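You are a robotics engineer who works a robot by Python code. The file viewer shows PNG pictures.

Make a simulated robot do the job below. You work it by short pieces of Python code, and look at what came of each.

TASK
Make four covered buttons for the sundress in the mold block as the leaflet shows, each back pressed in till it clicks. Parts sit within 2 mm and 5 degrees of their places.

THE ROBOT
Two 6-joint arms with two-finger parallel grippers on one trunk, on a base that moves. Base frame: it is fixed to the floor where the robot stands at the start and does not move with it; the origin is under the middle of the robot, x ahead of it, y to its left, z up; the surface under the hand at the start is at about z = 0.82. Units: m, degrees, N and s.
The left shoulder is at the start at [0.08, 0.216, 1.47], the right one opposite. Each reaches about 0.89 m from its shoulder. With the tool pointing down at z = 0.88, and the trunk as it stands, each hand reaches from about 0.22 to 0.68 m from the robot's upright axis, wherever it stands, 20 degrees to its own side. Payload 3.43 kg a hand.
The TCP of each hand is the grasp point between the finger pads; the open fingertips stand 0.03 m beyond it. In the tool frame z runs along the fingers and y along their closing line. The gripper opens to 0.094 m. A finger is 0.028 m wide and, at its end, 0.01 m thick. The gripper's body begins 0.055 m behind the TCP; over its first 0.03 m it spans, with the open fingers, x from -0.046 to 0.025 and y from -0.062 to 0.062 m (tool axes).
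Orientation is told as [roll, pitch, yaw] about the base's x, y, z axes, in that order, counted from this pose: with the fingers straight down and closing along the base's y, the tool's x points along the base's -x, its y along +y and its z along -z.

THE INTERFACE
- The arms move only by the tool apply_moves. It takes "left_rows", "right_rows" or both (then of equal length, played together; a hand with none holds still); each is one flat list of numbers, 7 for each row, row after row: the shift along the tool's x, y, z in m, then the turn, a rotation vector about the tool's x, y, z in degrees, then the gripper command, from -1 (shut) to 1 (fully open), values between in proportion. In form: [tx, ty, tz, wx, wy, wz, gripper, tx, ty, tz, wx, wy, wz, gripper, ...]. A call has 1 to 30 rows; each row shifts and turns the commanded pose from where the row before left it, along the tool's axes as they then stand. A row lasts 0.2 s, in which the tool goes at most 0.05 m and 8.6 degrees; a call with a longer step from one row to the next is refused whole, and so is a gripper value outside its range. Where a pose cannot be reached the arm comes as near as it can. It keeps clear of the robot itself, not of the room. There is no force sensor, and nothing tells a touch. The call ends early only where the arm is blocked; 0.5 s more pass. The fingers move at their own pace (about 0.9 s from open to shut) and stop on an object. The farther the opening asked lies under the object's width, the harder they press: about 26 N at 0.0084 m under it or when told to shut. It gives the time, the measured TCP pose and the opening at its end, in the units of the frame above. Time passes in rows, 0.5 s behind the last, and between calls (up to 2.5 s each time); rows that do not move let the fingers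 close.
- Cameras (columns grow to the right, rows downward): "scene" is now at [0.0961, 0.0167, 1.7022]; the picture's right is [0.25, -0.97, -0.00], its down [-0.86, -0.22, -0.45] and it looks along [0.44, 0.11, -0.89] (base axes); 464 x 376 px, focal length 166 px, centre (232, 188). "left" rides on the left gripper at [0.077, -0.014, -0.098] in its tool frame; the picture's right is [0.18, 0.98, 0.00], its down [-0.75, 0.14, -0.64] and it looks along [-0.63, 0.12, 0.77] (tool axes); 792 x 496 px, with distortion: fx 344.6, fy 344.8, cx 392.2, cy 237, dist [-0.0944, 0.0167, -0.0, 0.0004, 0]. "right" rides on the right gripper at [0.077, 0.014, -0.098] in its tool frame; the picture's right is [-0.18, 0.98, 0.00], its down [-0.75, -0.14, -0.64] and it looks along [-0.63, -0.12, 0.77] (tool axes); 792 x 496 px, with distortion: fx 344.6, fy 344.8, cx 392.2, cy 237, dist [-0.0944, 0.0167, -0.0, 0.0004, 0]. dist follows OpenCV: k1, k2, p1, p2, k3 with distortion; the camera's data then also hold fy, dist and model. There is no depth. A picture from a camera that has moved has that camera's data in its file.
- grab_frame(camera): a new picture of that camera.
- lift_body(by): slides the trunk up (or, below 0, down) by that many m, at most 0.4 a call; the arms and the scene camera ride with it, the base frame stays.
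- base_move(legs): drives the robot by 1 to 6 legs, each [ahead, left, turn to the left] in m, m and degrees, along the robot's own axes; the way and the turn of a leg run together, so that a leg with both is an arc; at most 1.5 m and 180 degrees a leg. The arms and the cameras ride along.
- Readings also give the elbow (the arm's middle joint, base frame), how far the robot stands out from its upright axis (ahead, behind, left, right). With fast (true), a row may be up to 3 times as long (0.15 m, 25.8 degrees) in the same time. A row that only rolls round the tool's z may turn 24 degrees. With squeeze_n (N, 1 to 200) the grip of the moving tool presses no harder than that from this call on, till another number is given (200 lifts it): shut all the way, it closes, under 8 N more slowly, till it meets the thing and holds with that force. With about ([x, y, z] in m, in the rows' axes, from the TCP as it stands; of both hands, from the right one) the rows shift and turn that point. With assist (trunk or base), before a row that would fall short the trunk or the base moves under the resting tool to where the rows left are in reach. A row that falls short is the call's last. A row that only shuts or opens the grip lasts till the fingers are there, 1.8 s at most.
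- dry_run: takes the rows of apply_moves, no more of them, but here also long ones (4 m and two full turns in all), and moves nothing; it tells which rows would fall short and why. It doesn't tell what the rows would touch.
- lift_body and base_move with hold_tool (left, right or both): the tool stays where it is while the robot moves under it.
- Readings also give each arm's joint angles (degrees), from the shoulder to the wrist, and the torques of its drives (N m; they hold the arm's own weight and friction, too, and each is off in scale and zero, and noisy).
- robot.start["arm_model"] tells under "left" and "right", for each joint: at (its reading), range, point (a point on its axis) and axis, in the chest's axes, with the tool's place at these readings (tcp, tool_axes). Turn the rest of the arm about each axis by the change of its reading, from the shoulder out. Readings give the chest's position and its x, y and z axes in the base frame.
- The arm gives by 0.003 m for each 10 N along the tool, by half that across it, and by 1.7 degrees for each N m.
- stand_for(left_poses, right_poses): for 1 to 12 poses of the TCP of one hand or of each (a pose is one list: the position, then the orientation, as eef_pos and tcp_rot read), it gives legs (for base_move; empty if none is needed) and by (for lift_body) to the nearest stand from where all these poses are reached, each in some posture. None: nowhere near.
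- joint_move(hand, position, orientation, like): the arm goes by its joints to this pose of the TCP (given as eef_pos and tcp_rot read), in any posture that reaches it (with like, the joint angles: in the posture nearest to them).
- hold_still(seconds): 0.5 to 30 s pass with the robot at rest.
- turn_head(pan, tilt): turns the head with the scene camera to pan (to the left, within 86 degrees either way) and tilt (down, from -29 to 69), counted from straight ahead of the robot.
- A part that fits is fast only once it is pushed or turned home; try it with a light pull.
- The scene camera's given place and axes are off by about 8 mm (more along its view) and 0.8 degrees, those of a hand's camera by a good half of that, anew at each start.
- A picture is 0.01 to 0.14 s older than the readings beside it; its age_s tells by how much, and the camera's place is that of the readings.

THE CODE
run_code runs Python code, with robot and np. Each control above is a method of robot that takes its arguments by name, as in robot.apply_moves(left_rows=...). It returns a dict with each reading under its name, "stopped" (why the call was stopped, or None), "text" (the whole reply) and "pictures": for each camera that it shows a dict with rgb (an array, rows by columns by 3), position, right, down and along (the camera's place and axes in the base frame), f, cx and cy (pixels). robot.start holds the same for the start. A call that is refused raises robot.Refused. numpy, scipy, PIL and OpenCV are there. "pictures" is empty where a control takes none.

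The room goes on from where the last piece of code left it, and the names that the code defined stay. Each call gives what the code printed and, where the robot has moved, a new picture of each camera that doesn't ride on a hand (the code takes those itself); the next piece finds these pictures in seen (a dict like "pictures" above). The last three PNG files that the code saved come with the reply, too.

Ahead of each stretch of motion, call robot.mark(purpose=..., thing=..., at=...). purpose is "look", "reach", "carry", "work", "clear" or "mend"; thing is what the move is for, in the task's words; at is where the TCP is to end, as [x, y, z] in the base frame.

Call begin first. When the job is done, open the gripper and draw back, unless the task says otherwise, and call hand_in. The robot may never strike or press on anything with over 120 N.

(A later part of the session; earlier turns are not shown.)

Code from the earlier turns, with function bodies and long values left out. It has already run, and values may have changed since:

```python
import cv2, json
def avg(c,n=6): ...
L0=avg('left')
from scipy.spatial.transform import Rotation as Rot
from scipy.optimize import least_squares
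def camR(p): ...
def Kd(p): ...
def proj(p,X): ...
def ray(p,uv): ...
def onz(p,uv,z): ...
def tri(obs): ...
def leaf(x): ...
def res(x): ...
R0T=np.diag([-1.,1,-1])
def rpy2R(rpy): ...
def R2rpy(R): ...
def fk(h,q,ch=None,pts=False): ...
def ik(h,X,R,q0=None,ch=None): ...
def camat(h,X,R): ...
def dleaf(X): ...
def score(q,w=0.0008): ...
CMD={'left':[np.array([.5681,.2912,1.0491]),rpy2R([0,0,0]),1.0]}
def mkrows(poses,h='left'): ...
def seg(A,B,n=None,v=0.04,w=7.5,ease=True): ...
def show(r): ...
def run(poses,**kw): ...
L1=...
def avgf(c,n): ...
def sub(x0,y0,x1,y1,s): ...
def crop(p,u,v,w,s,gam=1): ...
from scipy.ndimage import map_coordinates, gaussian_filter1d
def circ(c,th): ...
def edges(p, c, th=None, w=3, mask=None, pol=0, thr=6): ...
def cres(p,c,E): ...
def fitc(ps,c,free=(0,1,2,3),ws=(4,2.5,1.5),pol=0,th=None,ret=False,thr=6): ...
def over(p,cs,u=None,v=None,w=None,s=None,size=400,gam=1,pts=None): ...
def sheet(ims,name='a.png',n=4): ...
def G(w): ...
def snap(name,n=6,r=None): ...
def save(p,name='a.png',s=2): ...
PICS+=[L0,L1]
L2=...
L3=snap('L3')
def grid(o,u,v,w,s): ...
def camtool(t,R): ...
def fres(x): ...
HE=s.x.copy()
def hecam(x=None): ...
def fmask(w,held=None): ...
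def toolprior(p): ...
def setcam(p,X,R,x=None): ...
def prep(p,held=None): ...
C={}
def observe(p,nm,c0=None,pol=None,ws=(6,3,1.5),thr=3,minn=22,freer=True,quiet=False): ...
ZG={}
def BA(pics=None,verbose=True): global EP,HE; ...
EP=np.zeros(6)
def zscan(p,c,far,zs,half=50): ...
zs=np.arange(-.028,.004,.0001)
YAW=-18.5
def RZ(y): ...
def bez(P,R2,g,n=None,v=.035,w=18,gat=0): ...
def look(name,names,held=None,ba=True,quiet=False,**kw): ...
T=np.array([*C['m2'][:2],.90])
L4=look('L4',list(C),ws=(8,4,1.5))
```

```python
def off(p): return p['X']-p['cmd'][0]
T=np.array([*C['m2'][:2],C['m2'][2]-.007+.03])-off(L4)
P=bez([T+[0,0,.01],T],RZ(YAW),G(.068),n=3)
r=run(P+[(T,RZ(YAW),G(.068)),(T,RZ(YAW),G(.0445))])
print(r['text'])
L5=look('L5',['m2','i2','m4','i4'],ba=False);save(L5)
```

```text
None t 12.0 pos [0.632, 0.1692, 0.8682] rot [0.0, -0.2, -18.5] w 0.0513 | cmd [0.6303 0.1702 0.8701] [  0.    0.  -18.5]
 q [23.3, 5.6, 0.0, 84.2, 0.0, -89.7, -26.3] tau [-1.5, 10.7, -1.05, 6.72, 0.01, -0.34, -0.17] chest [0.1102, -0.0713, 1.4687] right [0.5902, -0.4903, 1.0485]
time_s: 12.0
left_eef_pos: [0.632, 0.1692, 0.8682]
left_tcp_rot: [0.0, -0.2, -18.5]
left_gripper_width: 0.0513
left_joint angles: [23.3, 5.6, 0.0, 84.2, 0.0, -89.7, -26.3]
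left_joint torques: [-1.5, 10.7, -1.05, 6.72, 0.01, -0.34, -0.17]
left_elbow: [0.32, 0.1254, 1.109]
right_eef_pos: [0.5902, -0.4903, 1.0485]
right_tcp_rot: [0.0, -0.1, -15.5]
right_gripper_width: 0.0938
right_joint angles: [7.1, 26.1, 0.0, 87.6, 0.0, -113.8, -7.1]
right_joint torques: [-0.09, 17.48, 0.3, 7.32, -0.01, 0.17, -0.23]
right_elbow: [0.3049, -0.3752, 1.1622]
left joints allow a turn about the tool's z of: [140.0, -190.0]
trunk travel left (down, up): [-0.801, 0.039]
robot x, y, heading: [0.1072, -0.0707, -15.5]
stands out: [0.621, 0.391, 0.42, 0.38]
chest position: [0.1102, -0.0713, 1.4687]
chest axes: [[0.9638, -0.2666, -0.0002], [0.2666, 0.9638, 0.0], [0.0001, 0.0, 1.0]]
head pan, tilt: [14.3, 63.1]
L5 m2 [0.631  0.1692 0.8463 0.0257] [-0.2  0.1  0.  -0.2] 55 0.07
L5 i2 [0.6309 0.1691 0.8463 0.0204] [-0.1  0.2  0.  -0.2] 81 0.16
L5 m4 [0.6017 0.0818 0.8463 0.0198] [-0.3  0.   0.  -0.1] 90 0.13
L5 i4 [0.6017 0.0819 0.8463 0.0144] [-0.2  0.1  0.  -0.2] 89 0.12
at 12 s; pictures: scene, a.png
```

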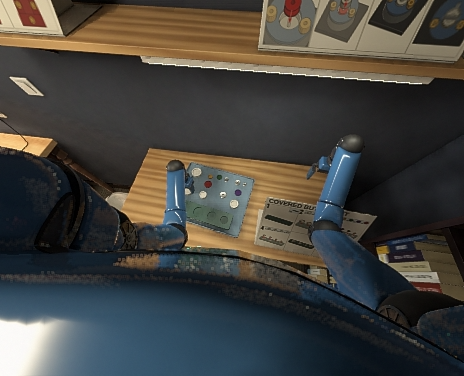

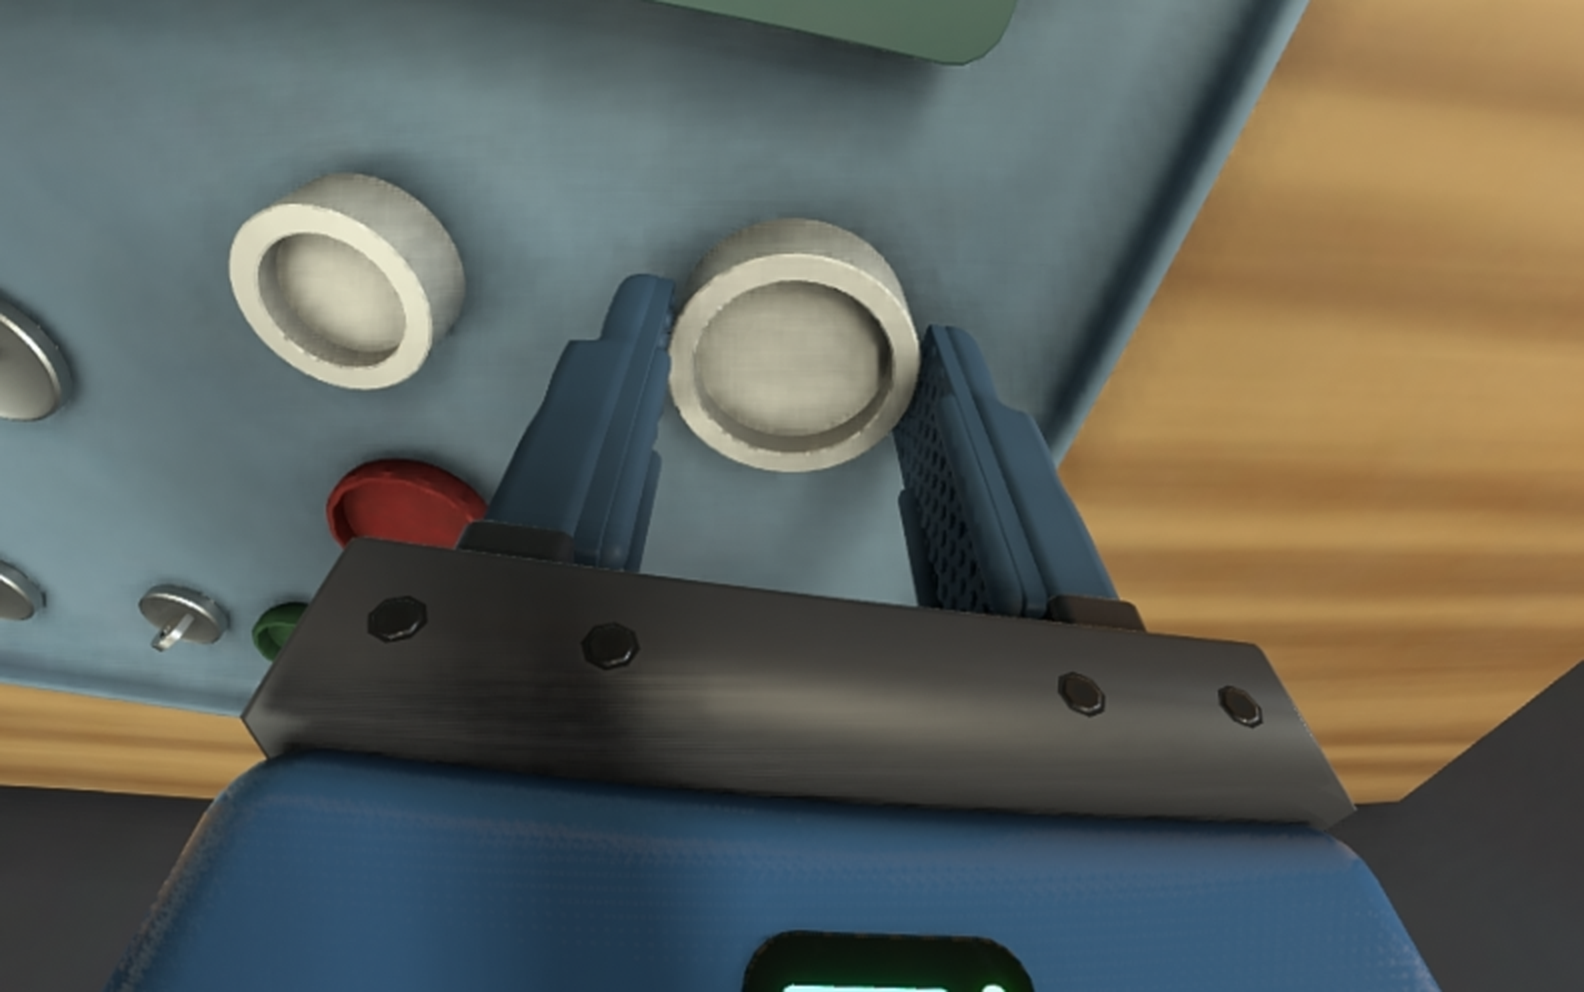

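```python
def ringpts(r,ztop,h):
    th=np.linspace(0,6.28,30);return np.vstack([circ([0,0,z,r+.001],th) for z in (ztop,ztop+h)])
def inhand(p,r,z0=.023,pol=-1,ws=(5,2.5,1.5),xy=(0,0),thr=4):
    # circle held in the hand, in a frame like the base's (z up) at yaw 0; returns tool-frame centre, tilt
    q=dict(p);t,Rc=hecam();q['position']=R0T@t;q['right'],q['down'],q['along']=(R0T@Rc).T;q['mask']=fmask(p['w'])
    c,info,Es=fitc([q],[-xy[0],xy[1],-z0,r],free=(0,1,2),ws=ws,pol=pol,ret=True,thr=thr);E=Es[0]
    def f(x):
        Rt=Rot.from_rotvec([x[3],x[4],0],degrees=True).as_matrix();qq=dict(q);qq['position']=Rt.T@(q['position']-x[:3]/1000);qq['right'],qq['down'],qq['along']=(Rt.T@camR(q)).T
        return cres(qq,[0,0,0,r],E)
    s=least_squares(f,np.r_[c[:3]*1000,0,0],loss='cauchy',f_scale=.3)
    print('in hand (fwd,left,up) mm',(c[:3]*1000).round(2),info,'with tilt',s.x.round(2))
    return R0T@c[:3],q,c
BA(verbose=False)
inhand(L5,C['m2'][3]);inhand(L5,C['i2'][3],pol=1)
robot.mark(purpose='carry',thing='mold (second largest)',at=[*C['p2'][:2],.882])
X=CMD['left'][0];T=np.array([*C['p2'][:2],.896])-off(L5)
r=run(bez([X+[0,0,.06],X+[0,0,.06],T+[0,0,.035],T],RZ(YAW),G(.0445),n=8))
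L6=look('L6',['p1','p3','p4','m4','i4','m3','i3'],held=ringpts(.026,.023,.019));save(L6)
h,_,_=inhand(L6,C['m2'][3]);inhand(L6,C['i2'][3],pol=1)
print('mold top',L6['X']+L6['R']@h,'pocket',C['p2'])
```

```text
in hand (fwd,left,up) mm [ -0.54   0.12 -23.32] ([62], 0.09) with tilt [ -0.67   0.1  -23.07  -0.28   0.26]
in hand (fwd,left,up) mm [ -0.64   0.1  -23.32] ([90], 0.16) with tilt [ -0.56   0.13 -23.45  -0.59  -0.26]
None t 14.1 pos [0.4991, 0.0999, 0.8938] rot [0.0, -0.2, -18.5] w 0.0513 | cmd [0.4977 0.1008 0.8971] [  0.    0.  -18.5]
 q [11.8, -16.3, 0.0, 110.8, -0.1, -94.3, -14.8] tau [-1.16, 4.18, -0.86, 7.27, 0.11, -0.44, -0.11] chest [0.1105, -0.0712, 1.4687] right [0.5904, -0.4902, 1.0484]
L6 p1 [0.5256 0.1771 0.849  0.0298] [ 0.3 -0.3  0.  -0.1] 53 0.09
L6 p3 [0.4754 0.0273 0.849  0.0239] [0.3 0.1 0.  0.1] 77 0.08
L6 p4 [ 0.4532 -0.0391  0.849   0.0208] [0.5 0.1 0.  0. ] 89 0.12
L6 m3 [ 0.544  -0.0926  0.8462  0.023 ] [0.6 0.3 0.  0. ] 60 0.12
L6 i3 [ 0.5436 -0.0924  0.8462  0.0174] [ 0.1  0.4  0.  -0.2] 63 0.12
HE [-3.21 -2.31 -0.01 -0.31  0.07 -0.24 -0.37  0.67] sd [0.48 0.19 0.78 0.05 0.07 0.07 0.11 0.26] EP [-1.23  0.75  0.06 -0.02 -0.   -0.07] rms px 0.19
z {'m': np.float64(846.3), 'p': np.float64(849.1)} [0.98 0.97]
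i1 [752.54 130.12 846.31  23.48]
i2 [631.13 169.05 846.31  20.49]
i3 [543.63 -92.76 846.31  17.56]
i4 [601.96  81.78 846.31  14.5 ]
m1 [752.58 130.21 846.31  29.02]
m2 [631.26 169.05 846.31  25.9 ]
m3 [543.71 -92.86 846.31  22.93]
m4 [602.02  81.72 846.31  19.88]
p1 [525.36 177.28 849.08  29.82]
p2 [499.39  99.37 849.08  26.81]
p3 [475.16  27.25 849.08  23.92]
p4 [452.9  -39.25 849.08  20.85]
L3 [-0.3  -0.1  -0.26 -0.    0.05  0.01] vs cmd [-0.5  0.4 -0.2] [-0.05 -0.26 -0.02]
L4 [ 0.57  0.04 -0.07  0.04  0.06 -0.03] vs cmd [ 1.1 -1.2 -0.9] [ 0.04 -0.18 -0.03]
L5 [ 0.06 -0.01  0.13  0.02 -0.11  0.07] vs cmd [ 1.7 -1.4 -1.1] [ 0.06 -0.26  0.08]
L6 [-0.3   0.06  0.16 -0.   -0.01 -0.02] vs cmd [ 1.  -1.1 -2.8] [ 0.04 -0.22  0.  ]
in hand (fwd,left,up) mm [ -0.64   0.09 -23.1 ] ([62], 0.09) with tilt [ -0.75   0.08 -22.89  -0.27   0.21]
in hand (fwd,left,up) mm [ -0.82   0.03 -22.97] ([90], 0.21) with tilt [ -0.62   0.11 -23.33  -0.7   -0.63]
mold top [0.4982 0.0999 0.8712] pocket [0.4994 0.0994 0.8491 0.0268]
at 14 s; pictures: scene, a.png
```

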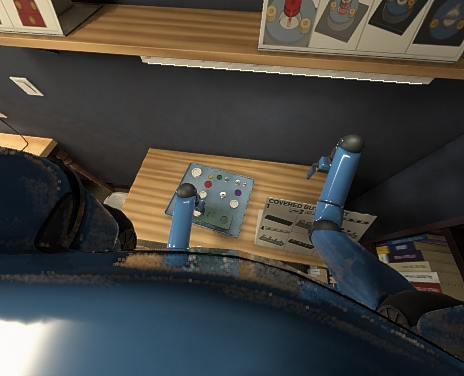

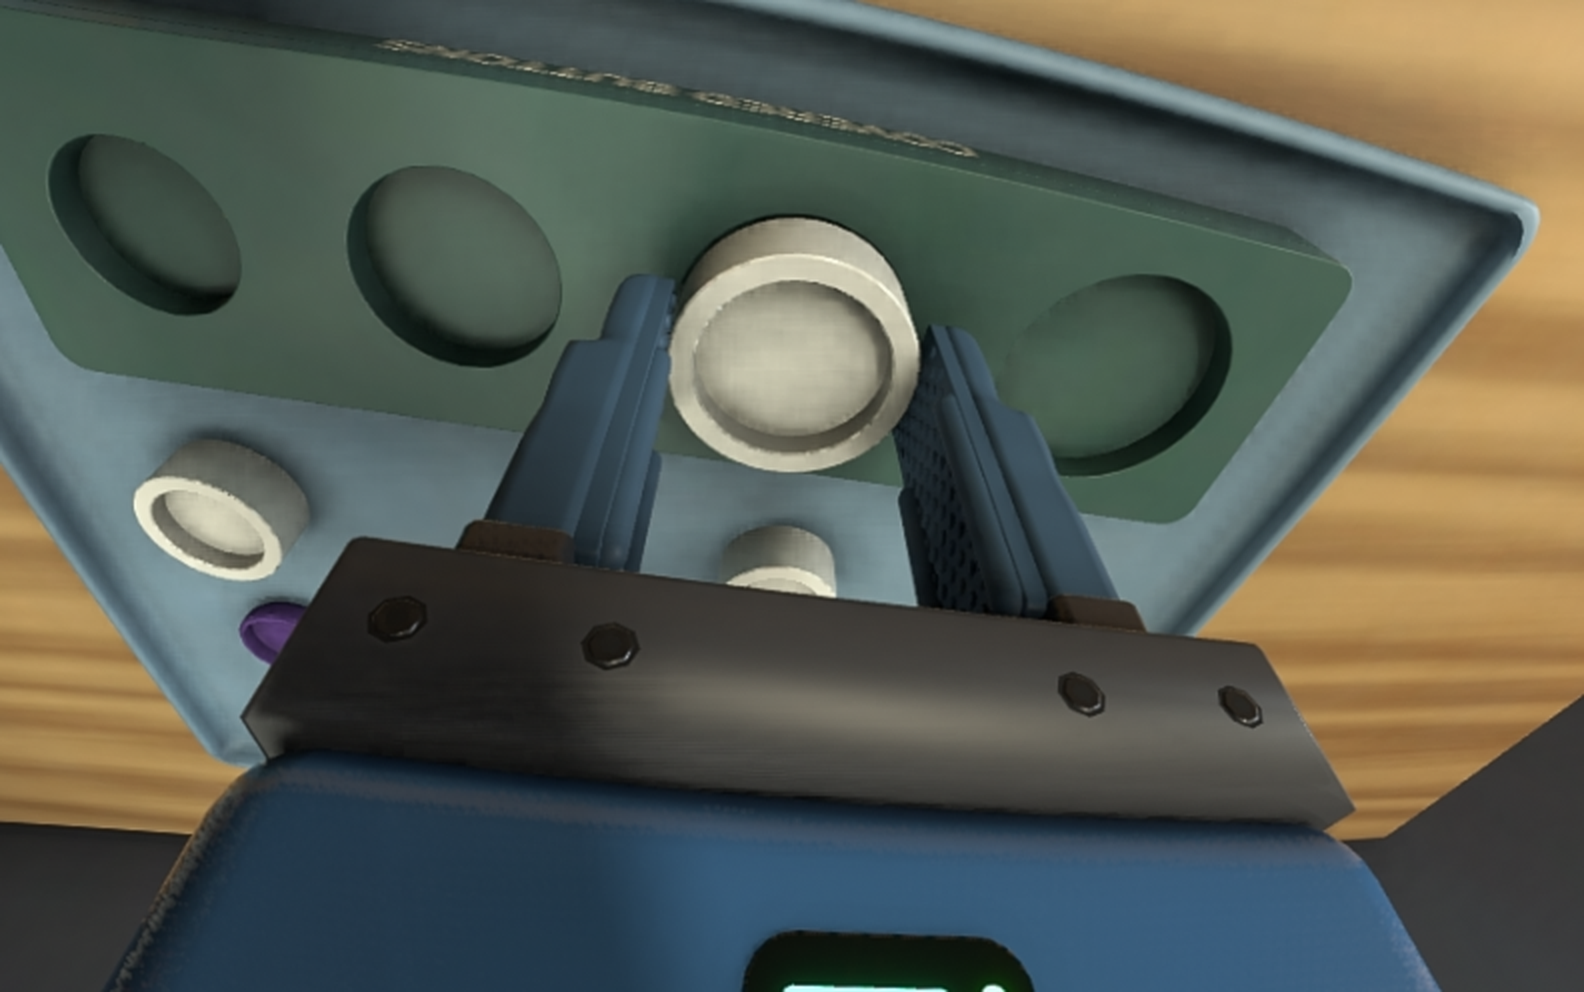

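```python
def lower(d,first=.001,n=3):
    X,R,g_=CMD['left'];d=np.array(d,float)
    P=[(X+[d[0],d[1],-first],R,g_)]
    P+=[(X+[d[0],d[1],-first+(d[2]+first)*a],R,g_) for a in np.arange(1,n+1)/n]
    return P
top=L6['X']+L6['R']@h;ZSEAT=C['p2'][2]-.0082+.0185
d=np.r_[C['p2'][:2],ZSEAT]-top;print(d)
r=run(lower(d))
L7=look('L7',['p1','p3','p4','m3','i3'],held=ringpts(.026,.023,.019));save(L7)
h,_,_=inhand(L7,C['m2'][3])
print('mold top',L7['X']+L7['R']@h,'pocket',C['p2'])
```

```text
[ 0.0012 -0.0005 -0.0118]
None t 15.2 pos [0.5015, 0.0987, 0.8841] rot [0.0, -0.2, -18.5] w 0.0513 | cmd [0.4989 0.1002 0.8853] [  0.    0.  -18.5]
 q [11.7, -15.9, 0.0, 108.6, -0.1, -92.5, -14.7] tau [-1.59, 4.25, -0.53, 7.54, 0.06, -0.46, -0.09] chest [0.1102, -0.0713, 1.4687] right [0.5902, -0.4903, 1.0484]
L7 p1 [0.5262 0.1771 0.8491 0.0299] [ 0.8 -0.2  0.   0.1] 55 0.09
L7 p3 [0.4759 0.0268 0.8491 0.024 ] [ 0.7 -0.4  0.   0.1] 76 0.07
L7 p4 [ 0.4536 -0.0398  0.8491  0.0209] [ 0.7 -0.5  0.   0. ] 82 0.13
L7 m3 [ 0.5447 -0.0935  0.8463  0.0231] [ 1.  -0.6  0.   0.1] 60 0.12
L7 i3 [ 0.5443 -0.0933  0.8463  0.0174] [ 0.7 -0.6  0.  -0.1] 58 0.1
HE [-3.17 -2.31 -0.04 -0.3   0.06 -0.25 -0.37  0.68] sd [0.47 0.18 0.77 0.05 0.07 0.07 0.11 0.25] EP [-1.09  0.64  0.08 -0.02  0.   -0.06] rms px 0.19
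z {'m': np.float64(846.5), 'p': np.float64(849.2)} [0.95 0.94]
i1 [752.57 130.1  846.46  23.47]
i2 [631.17 168.99 846.46  20.48]
i3 [543.77 -92.76 846.46  17.53]
i4 [602.04  81.74 846.46  14.49]
m1 [752.61 130.19 846.46  29.01]
m2 [631.3  168.99 846.46  25.89]
m3 [543.88 -92.89 846.46  22.94]
m4 [602.1   81.68 846.46  19.87]
p1 [525.44 177.18 849.22  29.81]
p2 [499.5   99.32 849.22  26.8 ]
p3 [475.29  27.22 849.22  23.93]
p4 [453.06 -39.29 849.22  20.84]
L4 [ 0.66 -0.02 -0.02  0.04  0.06 -0.02] vs cmd [ 1.2 -1.2 -0.8] [ 0.04 -0.18 -0.02]
L5 [ 0.16 -0.08  0.19  0.02 -0.11  0.07] vs cmd [ 1.8 -1.5 -1. ] [ 0.06 -0.25  0.08]
L6 [-0.14 -0.01  0.21 -0.   -0.   -0.02] vs cmd [ 1.1 -1.2 -2.8] [ 0.04 -0.21  0.  ]
L7 [-0.47  0.23 -0.17 -0.    0.   -0.  ] vs cmd [ 1.5 -1.2 -1.6] [ 0.04 -0.17  0.01]
in hand (fwd,left,up) mm [ -0.7    0.09 -22.99] ([62], 0.08) with tilt [ -0.76   0.08 -22.89  -0.22   0.1 ]
mold top [0.4999 0.0994 0.8607] pocket [0.4995 0.0993 0.8492 0.0268]
at 15 s; pictures: scene, a.png
```

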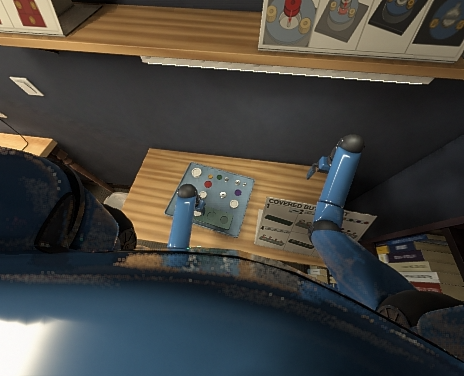

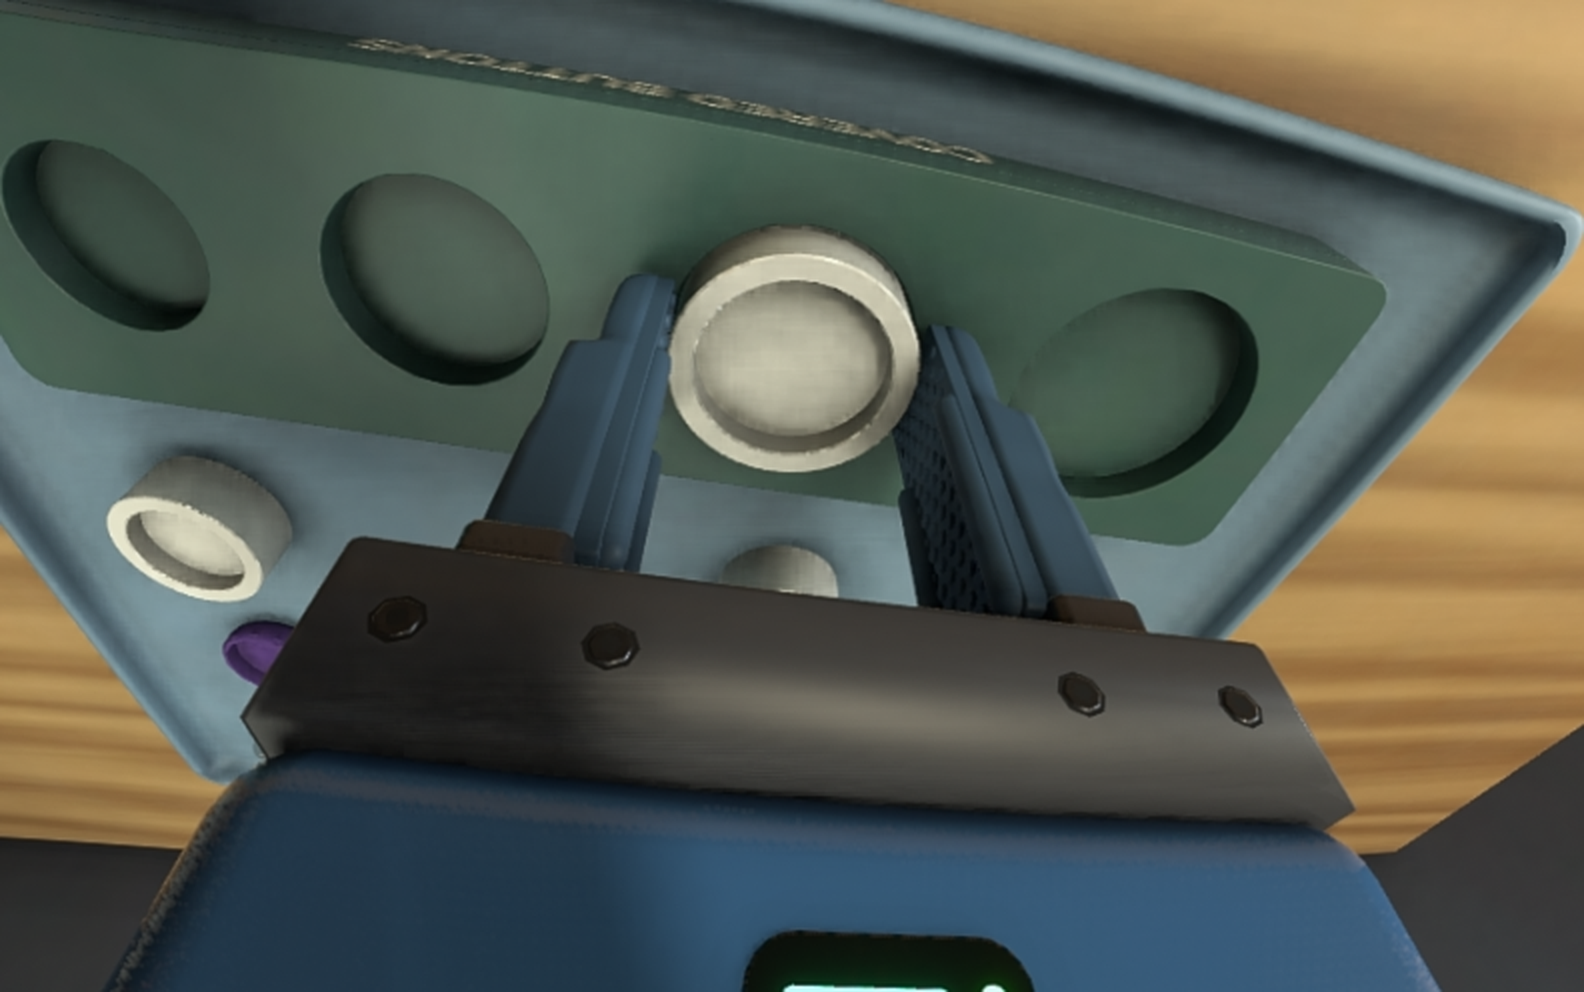

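```python
def release_go(dz,wrel,T,R2,wnext,thing,up=.05,n=None,at=None):
    X,R,g_=CMD['left'];X=X+[0,0,dz]
    robot.mark(purpose='clear',thing=thing[0],at=list(X+[0,0,.02]))
    P=([(X,R,g_)] if dz else [])+[(X,R,G(wrel))]
    r=run(P)
    robot.mark(purpose='reach',thing=thing[1],at=list(T if at is None else at))
    return run(bez([X+[0,0,up*.8],X+[0,0,up],T+[0,0,.03],T],R2,G(wnext),n=n,gat=.2))
OFF=np.array([.0012,-.0012,-.0008])
T=np.array([*C['m1'][:2],.895])-OFF
r=release_go(-.0013,.064,T,RZ(YAW),.074,('mold (second largest)','mold (largest)'),at=[*C['m1'][:2],.8695])
L8=look('L8',['m1','i1'],ws=(8,4,1.5));save(L8)
```

```text
None t 16.2 pos [0.5017, 0.0996, 0.8823] rot [0.0, -0.2, -18.5] w 0.0639 | cmd [0.4989 0.1002 0.884 ] [  0.    0.  -18.5]
 q [11.7, -15.8, 0.0, 108.3, -0.1, -92.3, -14.7] tau [-1.65, 3.93, -1.37, 7.22, 0.03, -0.52, -0.15] chest [0.1102, -0.0713, 1.4687] right [0.5902, -0.4903, 1.0485]
None t 18.9 pos [0.7544, 0.1299, 0.8949] rot [0.0, -0.2, -18.5] w 0.0742 | cmd [0.7514 0.1314 0.8958] [  0.    0.  -18.5]
 q [17.1, 26.5, 0.0, 59.1, 0.0, -85.4, -20.1] tau [-1.41, 15.61, -0.98, 7.1, 0.02, -0.55, -0.08] chest [0.1101, -0.0713, 1.4687] right [0.5901, -0.4903, 1.0485]
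L8 m1 [0.7521 0.1301 0.8465 0.0288] [-0.5 -0.1  0.  -0.2] 88 0.08
L8 i1 [0.752  0.1301 0.8465 0.0234] [-0.6  0.   0.  -0.1] 84 0.1
HE [-3.18 -2.31 -0.08 -0.3   0.07 -0.25 -0.36  0.69] sd [0.47 0.18 0.75 0.05 0.06 0.06 0.11 0.25] EP [-1.06  0.62  0.09 -0.03  0.01 -0.06] rms px 0.19
z {'m': np.float64(846.5), 'p': np.float64(849.2)} [0.9 0.9]
i1 [752.3  130.14 846.45  23.46]
i2 [631.08 168.97 846.45  20.48]
i3 [543.69 -92.71 846.45  17.53]
i4 [601.96  81.75 846.45  14.49]
m1 [752.37 130.16 846.45  28.87]
m2 [631.21 168.98 846.45  25.89]
m3 [543.81 -92.85 846.45  22.94]
m4 [602.01  81.69 846.45  19.87]
p1 [525.38 177.17 849.24  29.8 ]
p2 [499.44  99.33 849.24  26.8 ]
p3 [475.24  27.24 849.24  23.92]
p4 [453.01 -39.25 849.24  20.84]
L5 [ 0.1  -0.1   0.12  0.02 -0.11  0.07] vs cmd [ 1.8 -1.5 -1.1] [ 0.06 -0.26  0.08]
L6 [-0.16 -0.01  0.16 -0.   -0.   -0.02] vs cmd [ 1.1 -1.2 -2.8] [ 0.04 -0.21  0.  ]
L7 [-0.49  0.23 -0.21 -0.    0.   -0.  ] vs cmd [ 1.5 -1.2 -1.7] [ 0.04 -0.17  0.01]
L8 [ 0.13  0.04  0.32  0.   -0.01  0.  ] vs cmd [ 2.8 -1.  -0.9] [ 0.05 -0.17  0.03]
at 19 s; pictures: scene, a.png
```

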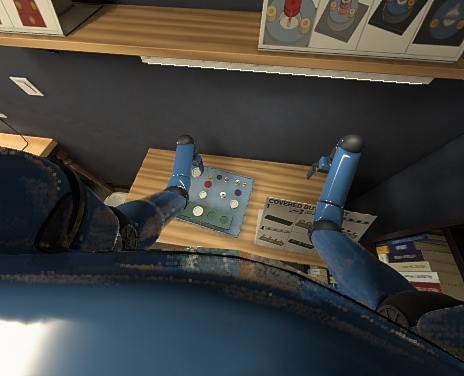

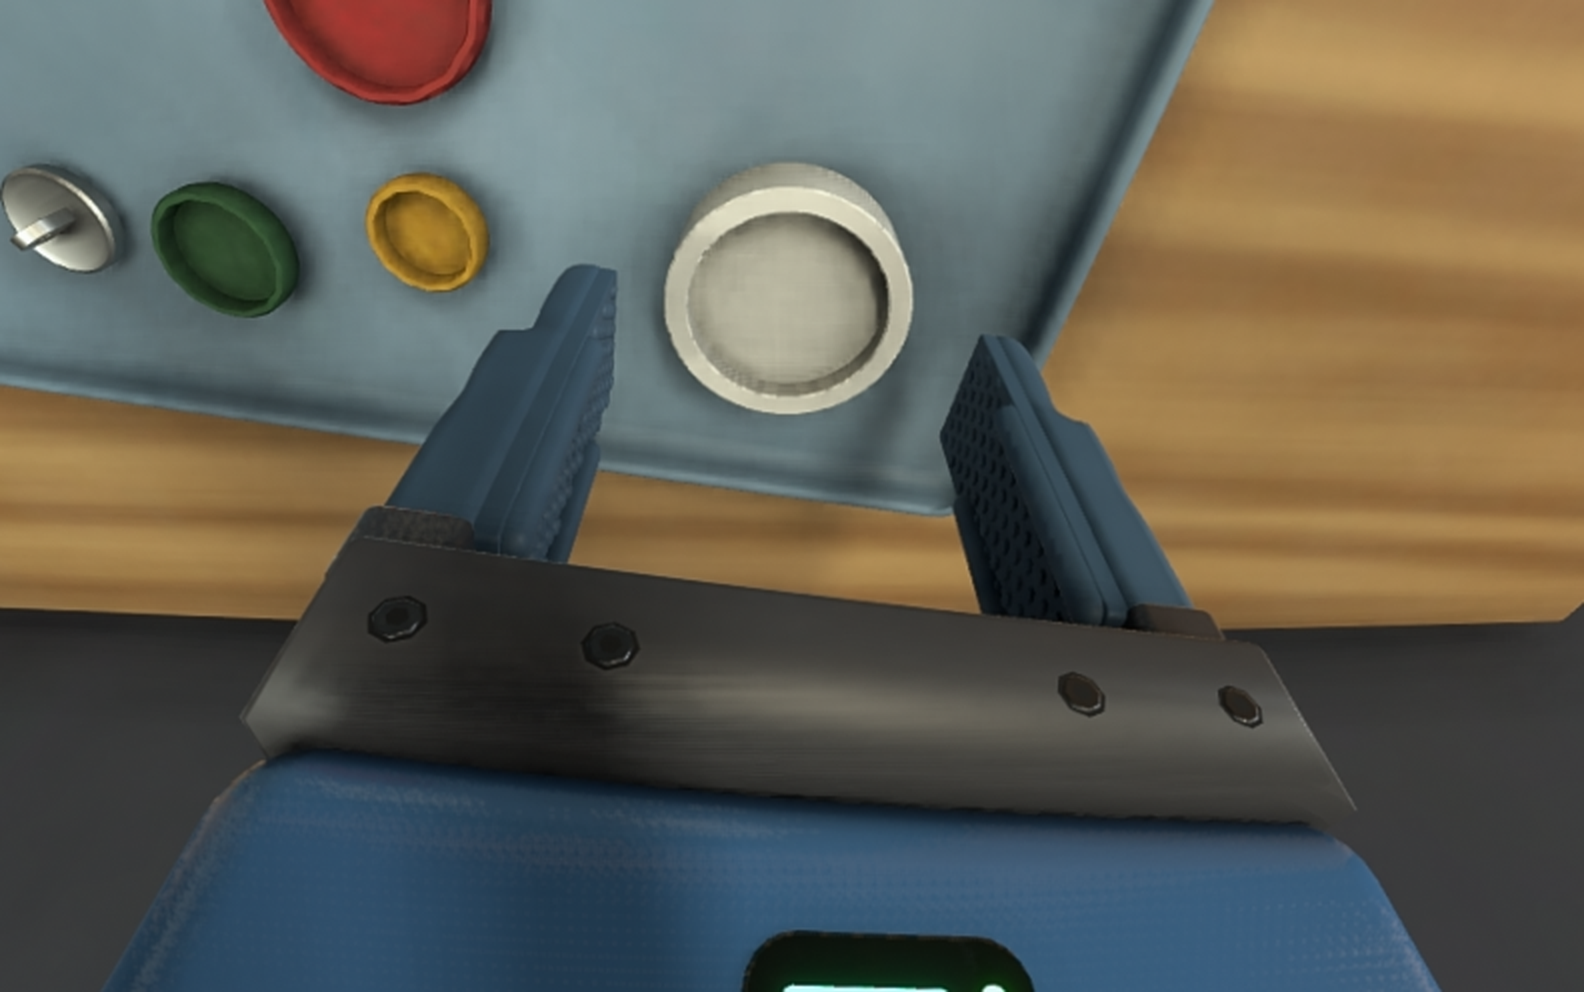

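```python
def grip(p,xy,ztip,wclose,R=None,n=3):
    R=CMD['left'][1] if R is None else R;g_=CMD['left'][2]
    T=np.array([*xy,ztip+.03])-off(p)
    P=bez([T+[0,0,.008],T],R,g_,n=n)
    return run(P+[(T,R,g_),(T,R,G(wclose))])
def carry(T,R,up=.06,n=None,down=.035):
    X=CMD['left'][0]
    return run(bez([X+[0,0,up],X+[0,0,up],T+[0,0,down],T],R,CMD['left'][2],n=n))
r=grip(L8,C['m1'][:2],C['m1'][2]-.007,.0505)
assert abs(r['left_gripper_width']-.0573)<.002
L9=look('L9',[],ba=False);h,_,_=inhand(L9,C['m1'][3])
robot.mark(purpose='carry',thing='mold (largest)',at=[*C['p1'][:2],.882])
OFFP=np.array([.0011,-.0012,-.0026])
T=np.array([*C['p1'][:2],ZSEAT+.013])-RZ(YAW)@h-OFFP
r=carry(T,RZ(YAW),up=.07)
C['M2']=np.array([*C['p2'][:2],ZSEAT,C['m2'][3]]);C['I2']=np.array([*C['p2'][:2],ZSEAT,C['i2'][3]]);ZG['I2']='M'
L10=look('L10',['p3','p4','m4','m3'],held=ringpts(.029,.023,.019),ba=False)
observe(L10,'M2',pol=-1);observe(L10,'I2',pol=1);BA();save(L10)
h,_,_=inhand(L10,C['m1'][3])
print('mold top',L10['X']+L10['R']@h,'pocket',C['p1'])
```

```text
None t 21.1 pos [0.7516, 0.1286, 0.87] rot [0.0, -0.2, -18.5] w 0.0568 | cmd [0.7495 0.1312 0.8704] [  0.    0.  -18.5]
 q [17.0, 27.4, 0.0, 53.0, -0.1, -80.3, -20.0] tau [-1.6, 16.6, -0.86, 6.99, 0.0, -0.46, -0.09] chest [0.1103, -0.0713, 1.4687] right [0.5903, -0.4903, 1.0484]
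in hand (fwd,left,up) mm [  0.68   0.11 -23.39] ([64], 0.08) with tilt [  0.68   0.11 -23.4   -0.19  -0.01]
None t 23.8 pos [0.5264, 0.1774, 0.8974] rot [0.0, -0.2, -18.5] w 0.0568 | cmd [0.5236 0.1785 0.8984] [  0.    0.  -18.5]
 q [27.6, -11.0, 0.0, 106.9, 0.0, -95.8, -30.7] tau [-1.49, 5.22, -0.9, 6.81, -0.05, -0.41, -0.1] chest [0.1104, -0.0713, 1.4687] right [0.5903, -0.4903, 1.0484]
L10 p3 [0.475  0.0276 0.8492 0.0238] [-0.2  0.4  0.  -0.1] 75 0.13
L10 m3 [ 0.5431 -0.092   0.8465  0.023 ] [-0.7  0.9  0.   0. ] 31 0.06
L10 M2 [0.5    0.0991 0.8594 0.0261] [ 0.6 -0.2  0.   0.2] 72 0.09
L10 I2 [0.5    0.0992 0.8594 0.0207] [ 0.6 -0.1  0.   0.2] 79 0.14
HE [-3.19 -2.3  -0.09 -0.3   0.07 -0.25 -0.36  0.69] sd [0.46 0.18 0.75 0.04 0.06 0.06 0.11 0.25] EP [-1.05  0.57  0.04 -0.02  0.01 -0.06] rms px 0.19
z {'M': np.float64(931.2), 'm': np.float64(846.4), 'p': np.float64(849.2)} [4696.31    0.89    0.89]
I2 [474.05 144.32 931.16   9.79]
M2 [474.05 144.26 931.16  12.36]
i1 [752.29 130.1  846.38  23.47]
i2 [631.07 168.93 846.38  20.48]
i3 [543.68 -92.75 846.38  17.53]
i4 [601.95  81.7  846.38  14.49]
m1 [752.36 130.12 846.38  28.87]
m2 [631.2  168.94 846.38  25.89]
m3 [543.79 -92.88 846.38  22.93]
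m4 [602.01  81.64 846.38  19.87]
p1 [525.38 177.13 849.18  29.79]
p2 [499.43  99.28 849.18  26.79]
p3 [475.23  27.19 849.18  23.92]
p4 [453.01 -39.29 849.18  20.84]
L6 [-0.16 -0.06  0.09  0.01 -0.   -0.02] vs cmd [ 1.1 -1.3 -2.9] [ 0.05 -0.21  0.  ]
L7 [-0.49  0.18 -0.28  0.    0.   -0.01] vs cmd [ 1.5 -1.2 -1.7] [ 0.05 -0.17  0.01]
L8 [ 0.11 -0.    0.28  0.   -0.01  0.  ] vs cmd [ 2.8 -1.1 -1. ] [ 0.05 -0.17  0.04]
L10 [ 0.04  0.28  0.41 -0.04  0.01  0.02] vs cmd [ 2.4 -1.7 -0.8] [-0.01 -0.13  0.01]
in hand (fwd,left,up) mm [  0.7    0.11 -23.36] ([64], 0.11) with tilt [  0.7    0.12 -23.37  -0.34   0.  ]
mold top [0.5267 0.1767 0.8742] pocket [0.5254 0.1771 0.8492 0.0298]
at 24 s; pictures: scene, a.png
```

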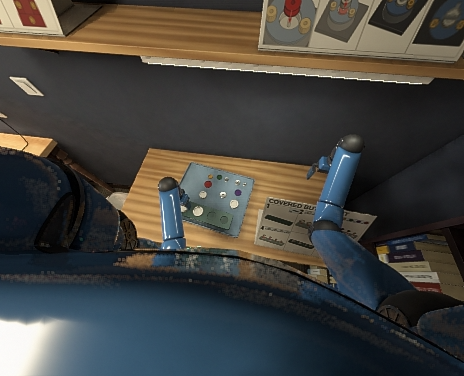

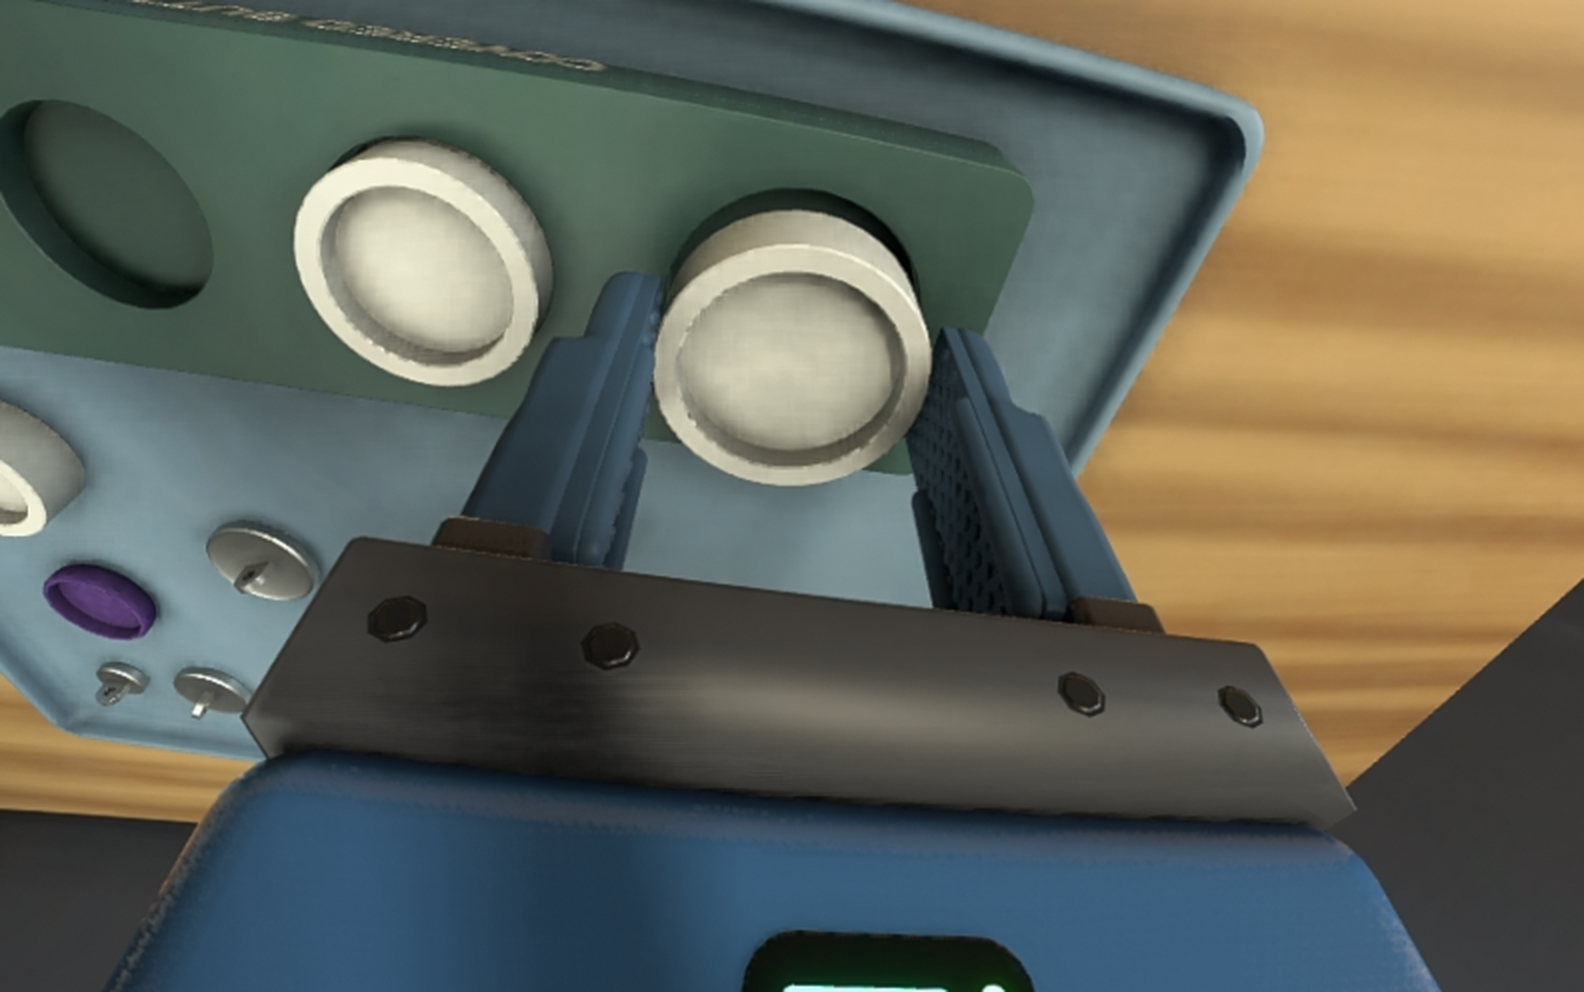

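```python
RG={}
def BA(pics=None,verbose=True,shown=None):
    global HE,EP
    pics=[p for p in (PICS if pics is None else pics) if p['E']]
    names=sorted({n for p in pics for n in p['E']});zg=sorted({ZG.get(n,n[0]) for n in names});rg_=sorted({RG.get(n,n) for n in names})
    z0=[np.mean([C[n][2] for n in names if ZG.get(n,n[0])==k]) for k in zg]
    x0=np.r_[HE,EP,np.array(z0)*1000,[C[n][3]*1000 for n in rg_],np.concatenate([C[n][[0,1]]*1000 for n in names]),np.concatenate([p.get('d',np.zeros(6)) for p in pics])]
    o1=14;orr=o1+len(zg);o2=orr+len(rg_);o3=o2+2*len(names)
    ix={n:[o2+2*i,o2+2*i+1,o1+zg.index(ZG.get(n,n[0])),orr+rg_.index(RG.get(n,n))] for i,n in enumerate(names)}
    def unpack(x): return {n:x[ix[n]]/1000 for n in names}
    def pose(p,d,x):
        X=p['X0']+d[:3]/1000;R=Rot.from_rotvec(d[3:],degrees=True).as_matrix()@p['R0']
        if p['epoch']==0:
            Re=Rot.from_rotvec(x[11:14],degrees=True).as_matrix();X=Re@(X-[.1,0,.85])+[.1,0,.85]+x[8:11]/1000;R=Re@R
        return X,R
    K,dd=Kd(L0)
    for p in pics:
        p['N']={n:np.c_[cv2.undistortPointsIter(E[:,None,:],K,dd,None,None,(3,50,1e-10))[:,0],np.ones(len(E))] for n,E in p['E'].items()}
    def pres(p,d,x,cs):
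        X,R=pose(p,d,x);t,Rc=hecam(x[:8]);O=X+R@t;M=R@Rc;out=[]
        N=np.vstack(list(p['N'].values()));c=np.vstack([np.tile(cs[n],(len(a),1)) for n,a in p['N'].items()])
        v=N@M.T;k=(c[:,2]-O[2])/v[:,2];Q=O[:2]+v[:,:2]*k[:,None]-c[:,:2];rr=np.linalg.norm(Q,axis=1);u=Q/rr[:,None]
        uv=(u*v[:,:2]).sum(1)/v[:,2];gx=k*(u@M[:2,0]-uv*M[2,0]);gy=k*(u@M[:2,1]-uv*M[2,1])
        return np.r_[(rr-c[:,3])/np.hypot(gx,gy)*344.7/.5,d/[.5,.5,.5,.08,.08,.08]]
    def f0(x): return np.r_[fres(x[:8]),x[8:14]/[3,3,.7,.1,.1,.2],(x[o1:orr]-x0[o1:orr])/20]
    x=x0.copy()
    for it in range(4):
        H=np.zeros((len(x),len(x)));b=np.zeros(len(x));ss=[]
        blocks=[(f0,list(range(orr)))]
        for i,p in enumerate(pics):
            cols=list(range(6))+(list(range(8,14)) if p['epoch']==0 else [])+sorted({j for n in p['E'] for j in ix[n]})+list(range(o3+6*i,o3+6*i+6))
            blocks.append(((lambda x,i=i,p=p:pres(p,x[o3+6*i:o3+6*i+6],x,{n:x[ix[n]]/1000 for n in p['E']})),cols))
        for fn,cols in blocks:
            r0=fn(x);J=[]
            for j in cols:
                xx=x.copy();xx[j]+=1e-4;J.append((fn(xx)-r0)/1e-4)
            J=np.array(J).T;H[np.ix_(cols,cols)]+=J.T@J;b[cols]+=J.T@r0;ss.append(np.sqrt(np.mean(r0**2))*.5)
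        dx=-np.linalg.solve(H,b);x+=dx
        if np.abs(dx).max()<.01: break
    HE=x[:8].copy();EP=x[8:14].copy();C.update(unpack(x))
    for i,p in enumerate(pics):
        p['d']=x[o3+6*i:o3+6*i+6].copy();p['X'],p['R']=pose(p,p['d'],x);setcam(p,p['X'],p['R'])
    if verbose:
        print('HE',HE.round(2),'rms px',np.round(ss[-4:],2),'z',{k:round(float(v),1) for k,v in zip(zg,x[o1:orr])})
        p=pics[-1]
        print('  '.join(n+str((C[n]*1000).round(1)) for n in (p['E'] if shown is None else shown)))
        print(p['name'],p['d'].round(2),'vs cmd',((p['X']-p['cmd'][0])*1000).round(1),Rot.from_matrix(p['R']@p['cmd'][1].T).as_rotvec(degrees=True).round(2))
for k in '1234': RG['M'+k]='m'+k;RG['I'+k]='i'+k;ZG['I'+k]=ZG['M'+k]='M'+k
C['M2']=np.array([*C['p2'][:2],ZSEAT,C['m2'][3]]);C['I2']=np.array([*C['p2'][:2],ZSEAT,C['i2'][3]])
def arc(p,nm,a0=-50,a1=50,pol=1,w=2.5,c=None):
    c=C[nm] if c is None else c
    a=np.arctan2(p['position'][1]-c[1],p['position'][0]-c[0]);th=a+np.radians(np.linspace(a0,a1,25))
    E=edges(p,c,th,w=w,pol=pol,thr=2,mask=fmask(p['w']));rr=cres(p,c,E);print('arc',nm,len(E),np.median(rr).round(2),rr.std().round(2))
    if len(E)>8: p['E'][nm]=E[np.abs(rr-np.median(rr))<.6]
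arc(L10,'p1');BA()
h,_,_=inhand(L10,C['m1'][3])
print('mold top',L10['X']+L10['R']@h,'pocket',C['p1'])
```

```text
arc p1 25 -0.21 0.14
HE [-3.2  -2.3  -0.08 -0.3   0.08 -0.25 -0.37  0.69] rms px [0.19 0.19 0.15 0.17] z {'M2': 860.9, 'm': 846.3, 'p': 849.1}
p3[475.2  27.2 849.1  23.9]  m3[543.8 -92.9 846.3  22.9]  M2[499.8 100.  860.9  25.9]  I2[499.7 100.1 860.9  20.5]  p1[525.4 177.1 849.1  29.8]
L10 [ 0.1   0.27  0.45 -0.03  0.   -0.  ] vs cmd [ 2.4 -1.7 -0.8] [-0.   -0.14 -0.01]
in hand (fwd,left,up) mm [  0.72   0.11 -23.39] ([64], 0.11) with tilt [  0.71   0.12 -23.39  -0.34   0.  ]
mold top [0.5268 0.1767 0.8742] pocket [0.5254 0.1771 0.8491 0.0298]
at 24 s; pictures: none, as the robot has not moved
```

```python
ZSEAT=C['p1'][2]+.0108
top=L10['X']+L10['R']@h
d=np.r_[C['p1'][:2],ZSEAT]-top;print(d)
r=run(lower(d,first=.002))
L11=look('L11',['p3','m3'],held=ringpts(.029,.023,.019),ba=False);observe(L11,'M2',pol=-1);observe(L11,'I2',pol=1);BA();save(L11)
h,_,_=inhand(L11,C['m1'][3])
print('mold top',L11['X']+L11['R']@h,'pocket',C['p1'])
```

```text
[-0.0014  0.0005 -0.0143]
None t 24.8 pos [0.5241, 0.1791, 0.8828] rot [0.0, -0.2, -18.5] w 0.0568 | cmd [0.5222 0.1789 0.8841] [  0.    0.  -18.5]
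 q [28.0, -11.2, 0.0, 104.7, 0.0, -93.3, -31.0] tau [-1.19, 4.36, -1.17, 5.71, -0.01, -0.3, -0.04] chest [0.1102, -0.0715, 1.4688] right [0.5902, -0.4904, 1.0485]
L11 p3 [0.4756 0.0276 0.8491 0.0239] [ 0.4  0.4  0.  -0. ] 58 0.12
L11 M2 [0.5001 0.1004 0.8609 0.0258] [ 0.3  0.4  0.  -0. ] 68 0.07
L11 I2 [0.5    0.1005 0.8609 0.0204] [ 0.3  0.4  0.  -0.1] 73 0.17
HE [-3.2  -2.31 -0.12 -0.3   0.08 -0.25 -0.36  0.7 ] rms px [0.19 0.15 0.17 0.18] z {'M2': 860.8, 'm': 846.3, 'p': 849.1}
p3[475.3  27.2 849.1  23.9]  M2[499.8 100.  860.8  25.9]  I2[499.8 100.1 860.8  20.5]
L11 [-0.3  -0.2   0.25  0.03  0.01 -0.03] vs cmd [ 1.4 -1.   0. ] [ 0.09 -0.16 -0.  ]
in hand (fwd,left,up) mm [  0.71   0.1  -23.35] ([64], 0.08) with tilt [  0.74   0.11 -23.41  -0.18  -0.06]
mold top [0.5244 0.1778 0.8608] pocket [0.5254 0.1772 0.8491 0.0298]
at 25 s; pictures: scene, a.png
```

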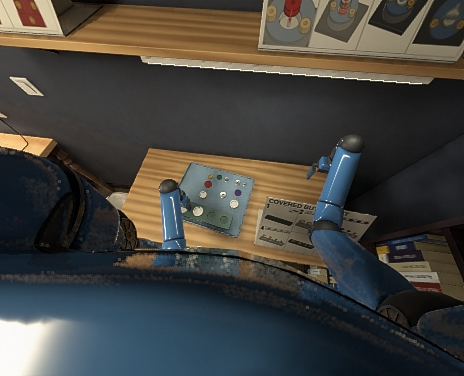

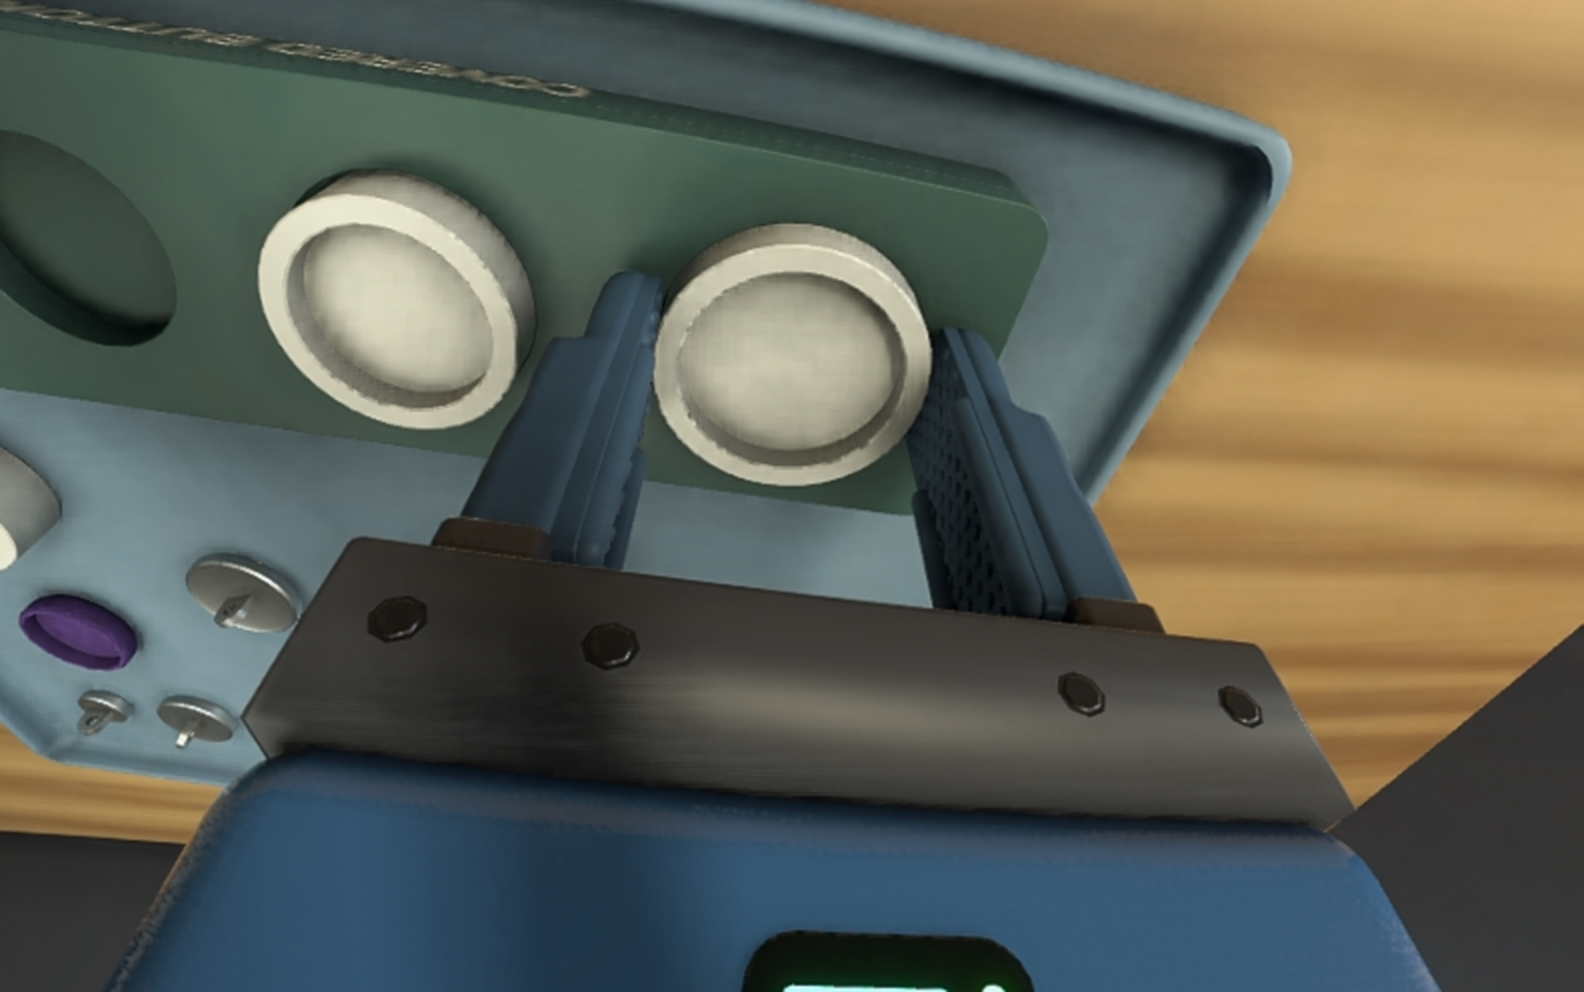

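```python
def release_go(d,wrel,T,R2,wnext,thing,up=.05,n=None,at=None,down=.03):
    X,R,g_=CMD['left'];X=X+d
    robot.mark(purpose='clear',thing=thing[0],at=list(X+[0,0,.02]))
    P=([(X,R,g_)] if np.any(d) else [])+[(X,R,G(wrel))]
    r=run(P)
    robot.mark(purpose='reach',thing=thing[1],at=list(T if at is None else at))
    return run(bez([X+[0,0,up*.8],X+[0,0,up],T+[0,0,down],T],R2,G(wnext),n=n,gat=.3))
OFF=np.array([.0016,-.0012,-.001]);ZSEAT=.8608
T=np.array([*C['m4'][:2],.895])-OFF
r=release_go(np.array([.001,-.0006,.0006]),.068,T,RZ(YAW),.056,('mold (largest)','mold (smallest)'),at=[*C['m4'][:2],.8695],up=.04,n=7)
L12=look('L12',['m4','i4','m3','i3'],ws=(8,4,1.5));save(L12)
```

```text
None t 25.9 pos [0.525, 0.1772, 0.8838] rot [0.0, -0.2, -18.5] w 0.0676 | cmd [0.5232 0.1783 0.8847] [  0.    0.  -18.5]
 q [27.9, -11.0, 0.0, 104.5, 0.0, -93.3, -30.9] tau [-1.61, 5.0, -0.96, 7.48, 0.04, -0.51, -0.13] chest [0.1103, -0.0713, 1.4687] right [0.5902, -0.4903, 1.0485]
None t 27.8 pos [0.6021, 0.0814, 0.8939] rot [0.2, -0.1, -18.4] w 0.0556 | cmd [0.6004 0.0829 0.896 ] [  0.    0.  -18.5]
 q [9.9, 0.2, 0.0, 95.0, -0.1, -95.0, -12.9] tau [-1.34, 8.2, -0.75, 7.61, 0.1, -0.39, -0.14] chest [0.1101, -0.0712, 1.4687] right [0.5901, -0.4902, 1.0485]
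L12 m4 [0.6024 0.082  0.8463 0.02  ] [0.3 0.3 0.  0.1] 86 0.09
L12 i4 [0.6023 0.082  0.8463 0.0146] [0.3 0.3 0.  0.1] 87 0.15
L12 m3 [ 0.544  -0.0927  0.8463  0.0229] [0.2 0.1 0.  0. ] 42 0.08
L12 i3 [ 0.544  -0.0927  0.8463  0.0174] [ 0.3 -0.   0.  -0.1] 40 0.06
HE [-3.18 -2.27 -0.13 -0.29  0.08 -0.24 -0.36  0.7 ] rms px [0.15 0.18 0.18 0.2 ] z {'M2': 860.8, 'm': 846.5, 'p': 849.2}
m4[602.   81.7 846.5  19.9]  i4[601.9  81.8 846.5  14.5]  m3[543.8 -92.7 846.5  22.9]  i3[543.7 -92.6 846.5  17.5]
L12 [-0.09 -0.25 -0.36 -0.04  0.02 -0.01] vs cmd [ 1.5 -1.4 -2.3] [ 0.1  -0.16  0.07]
at 28 s; pictures: scene, a.png
```

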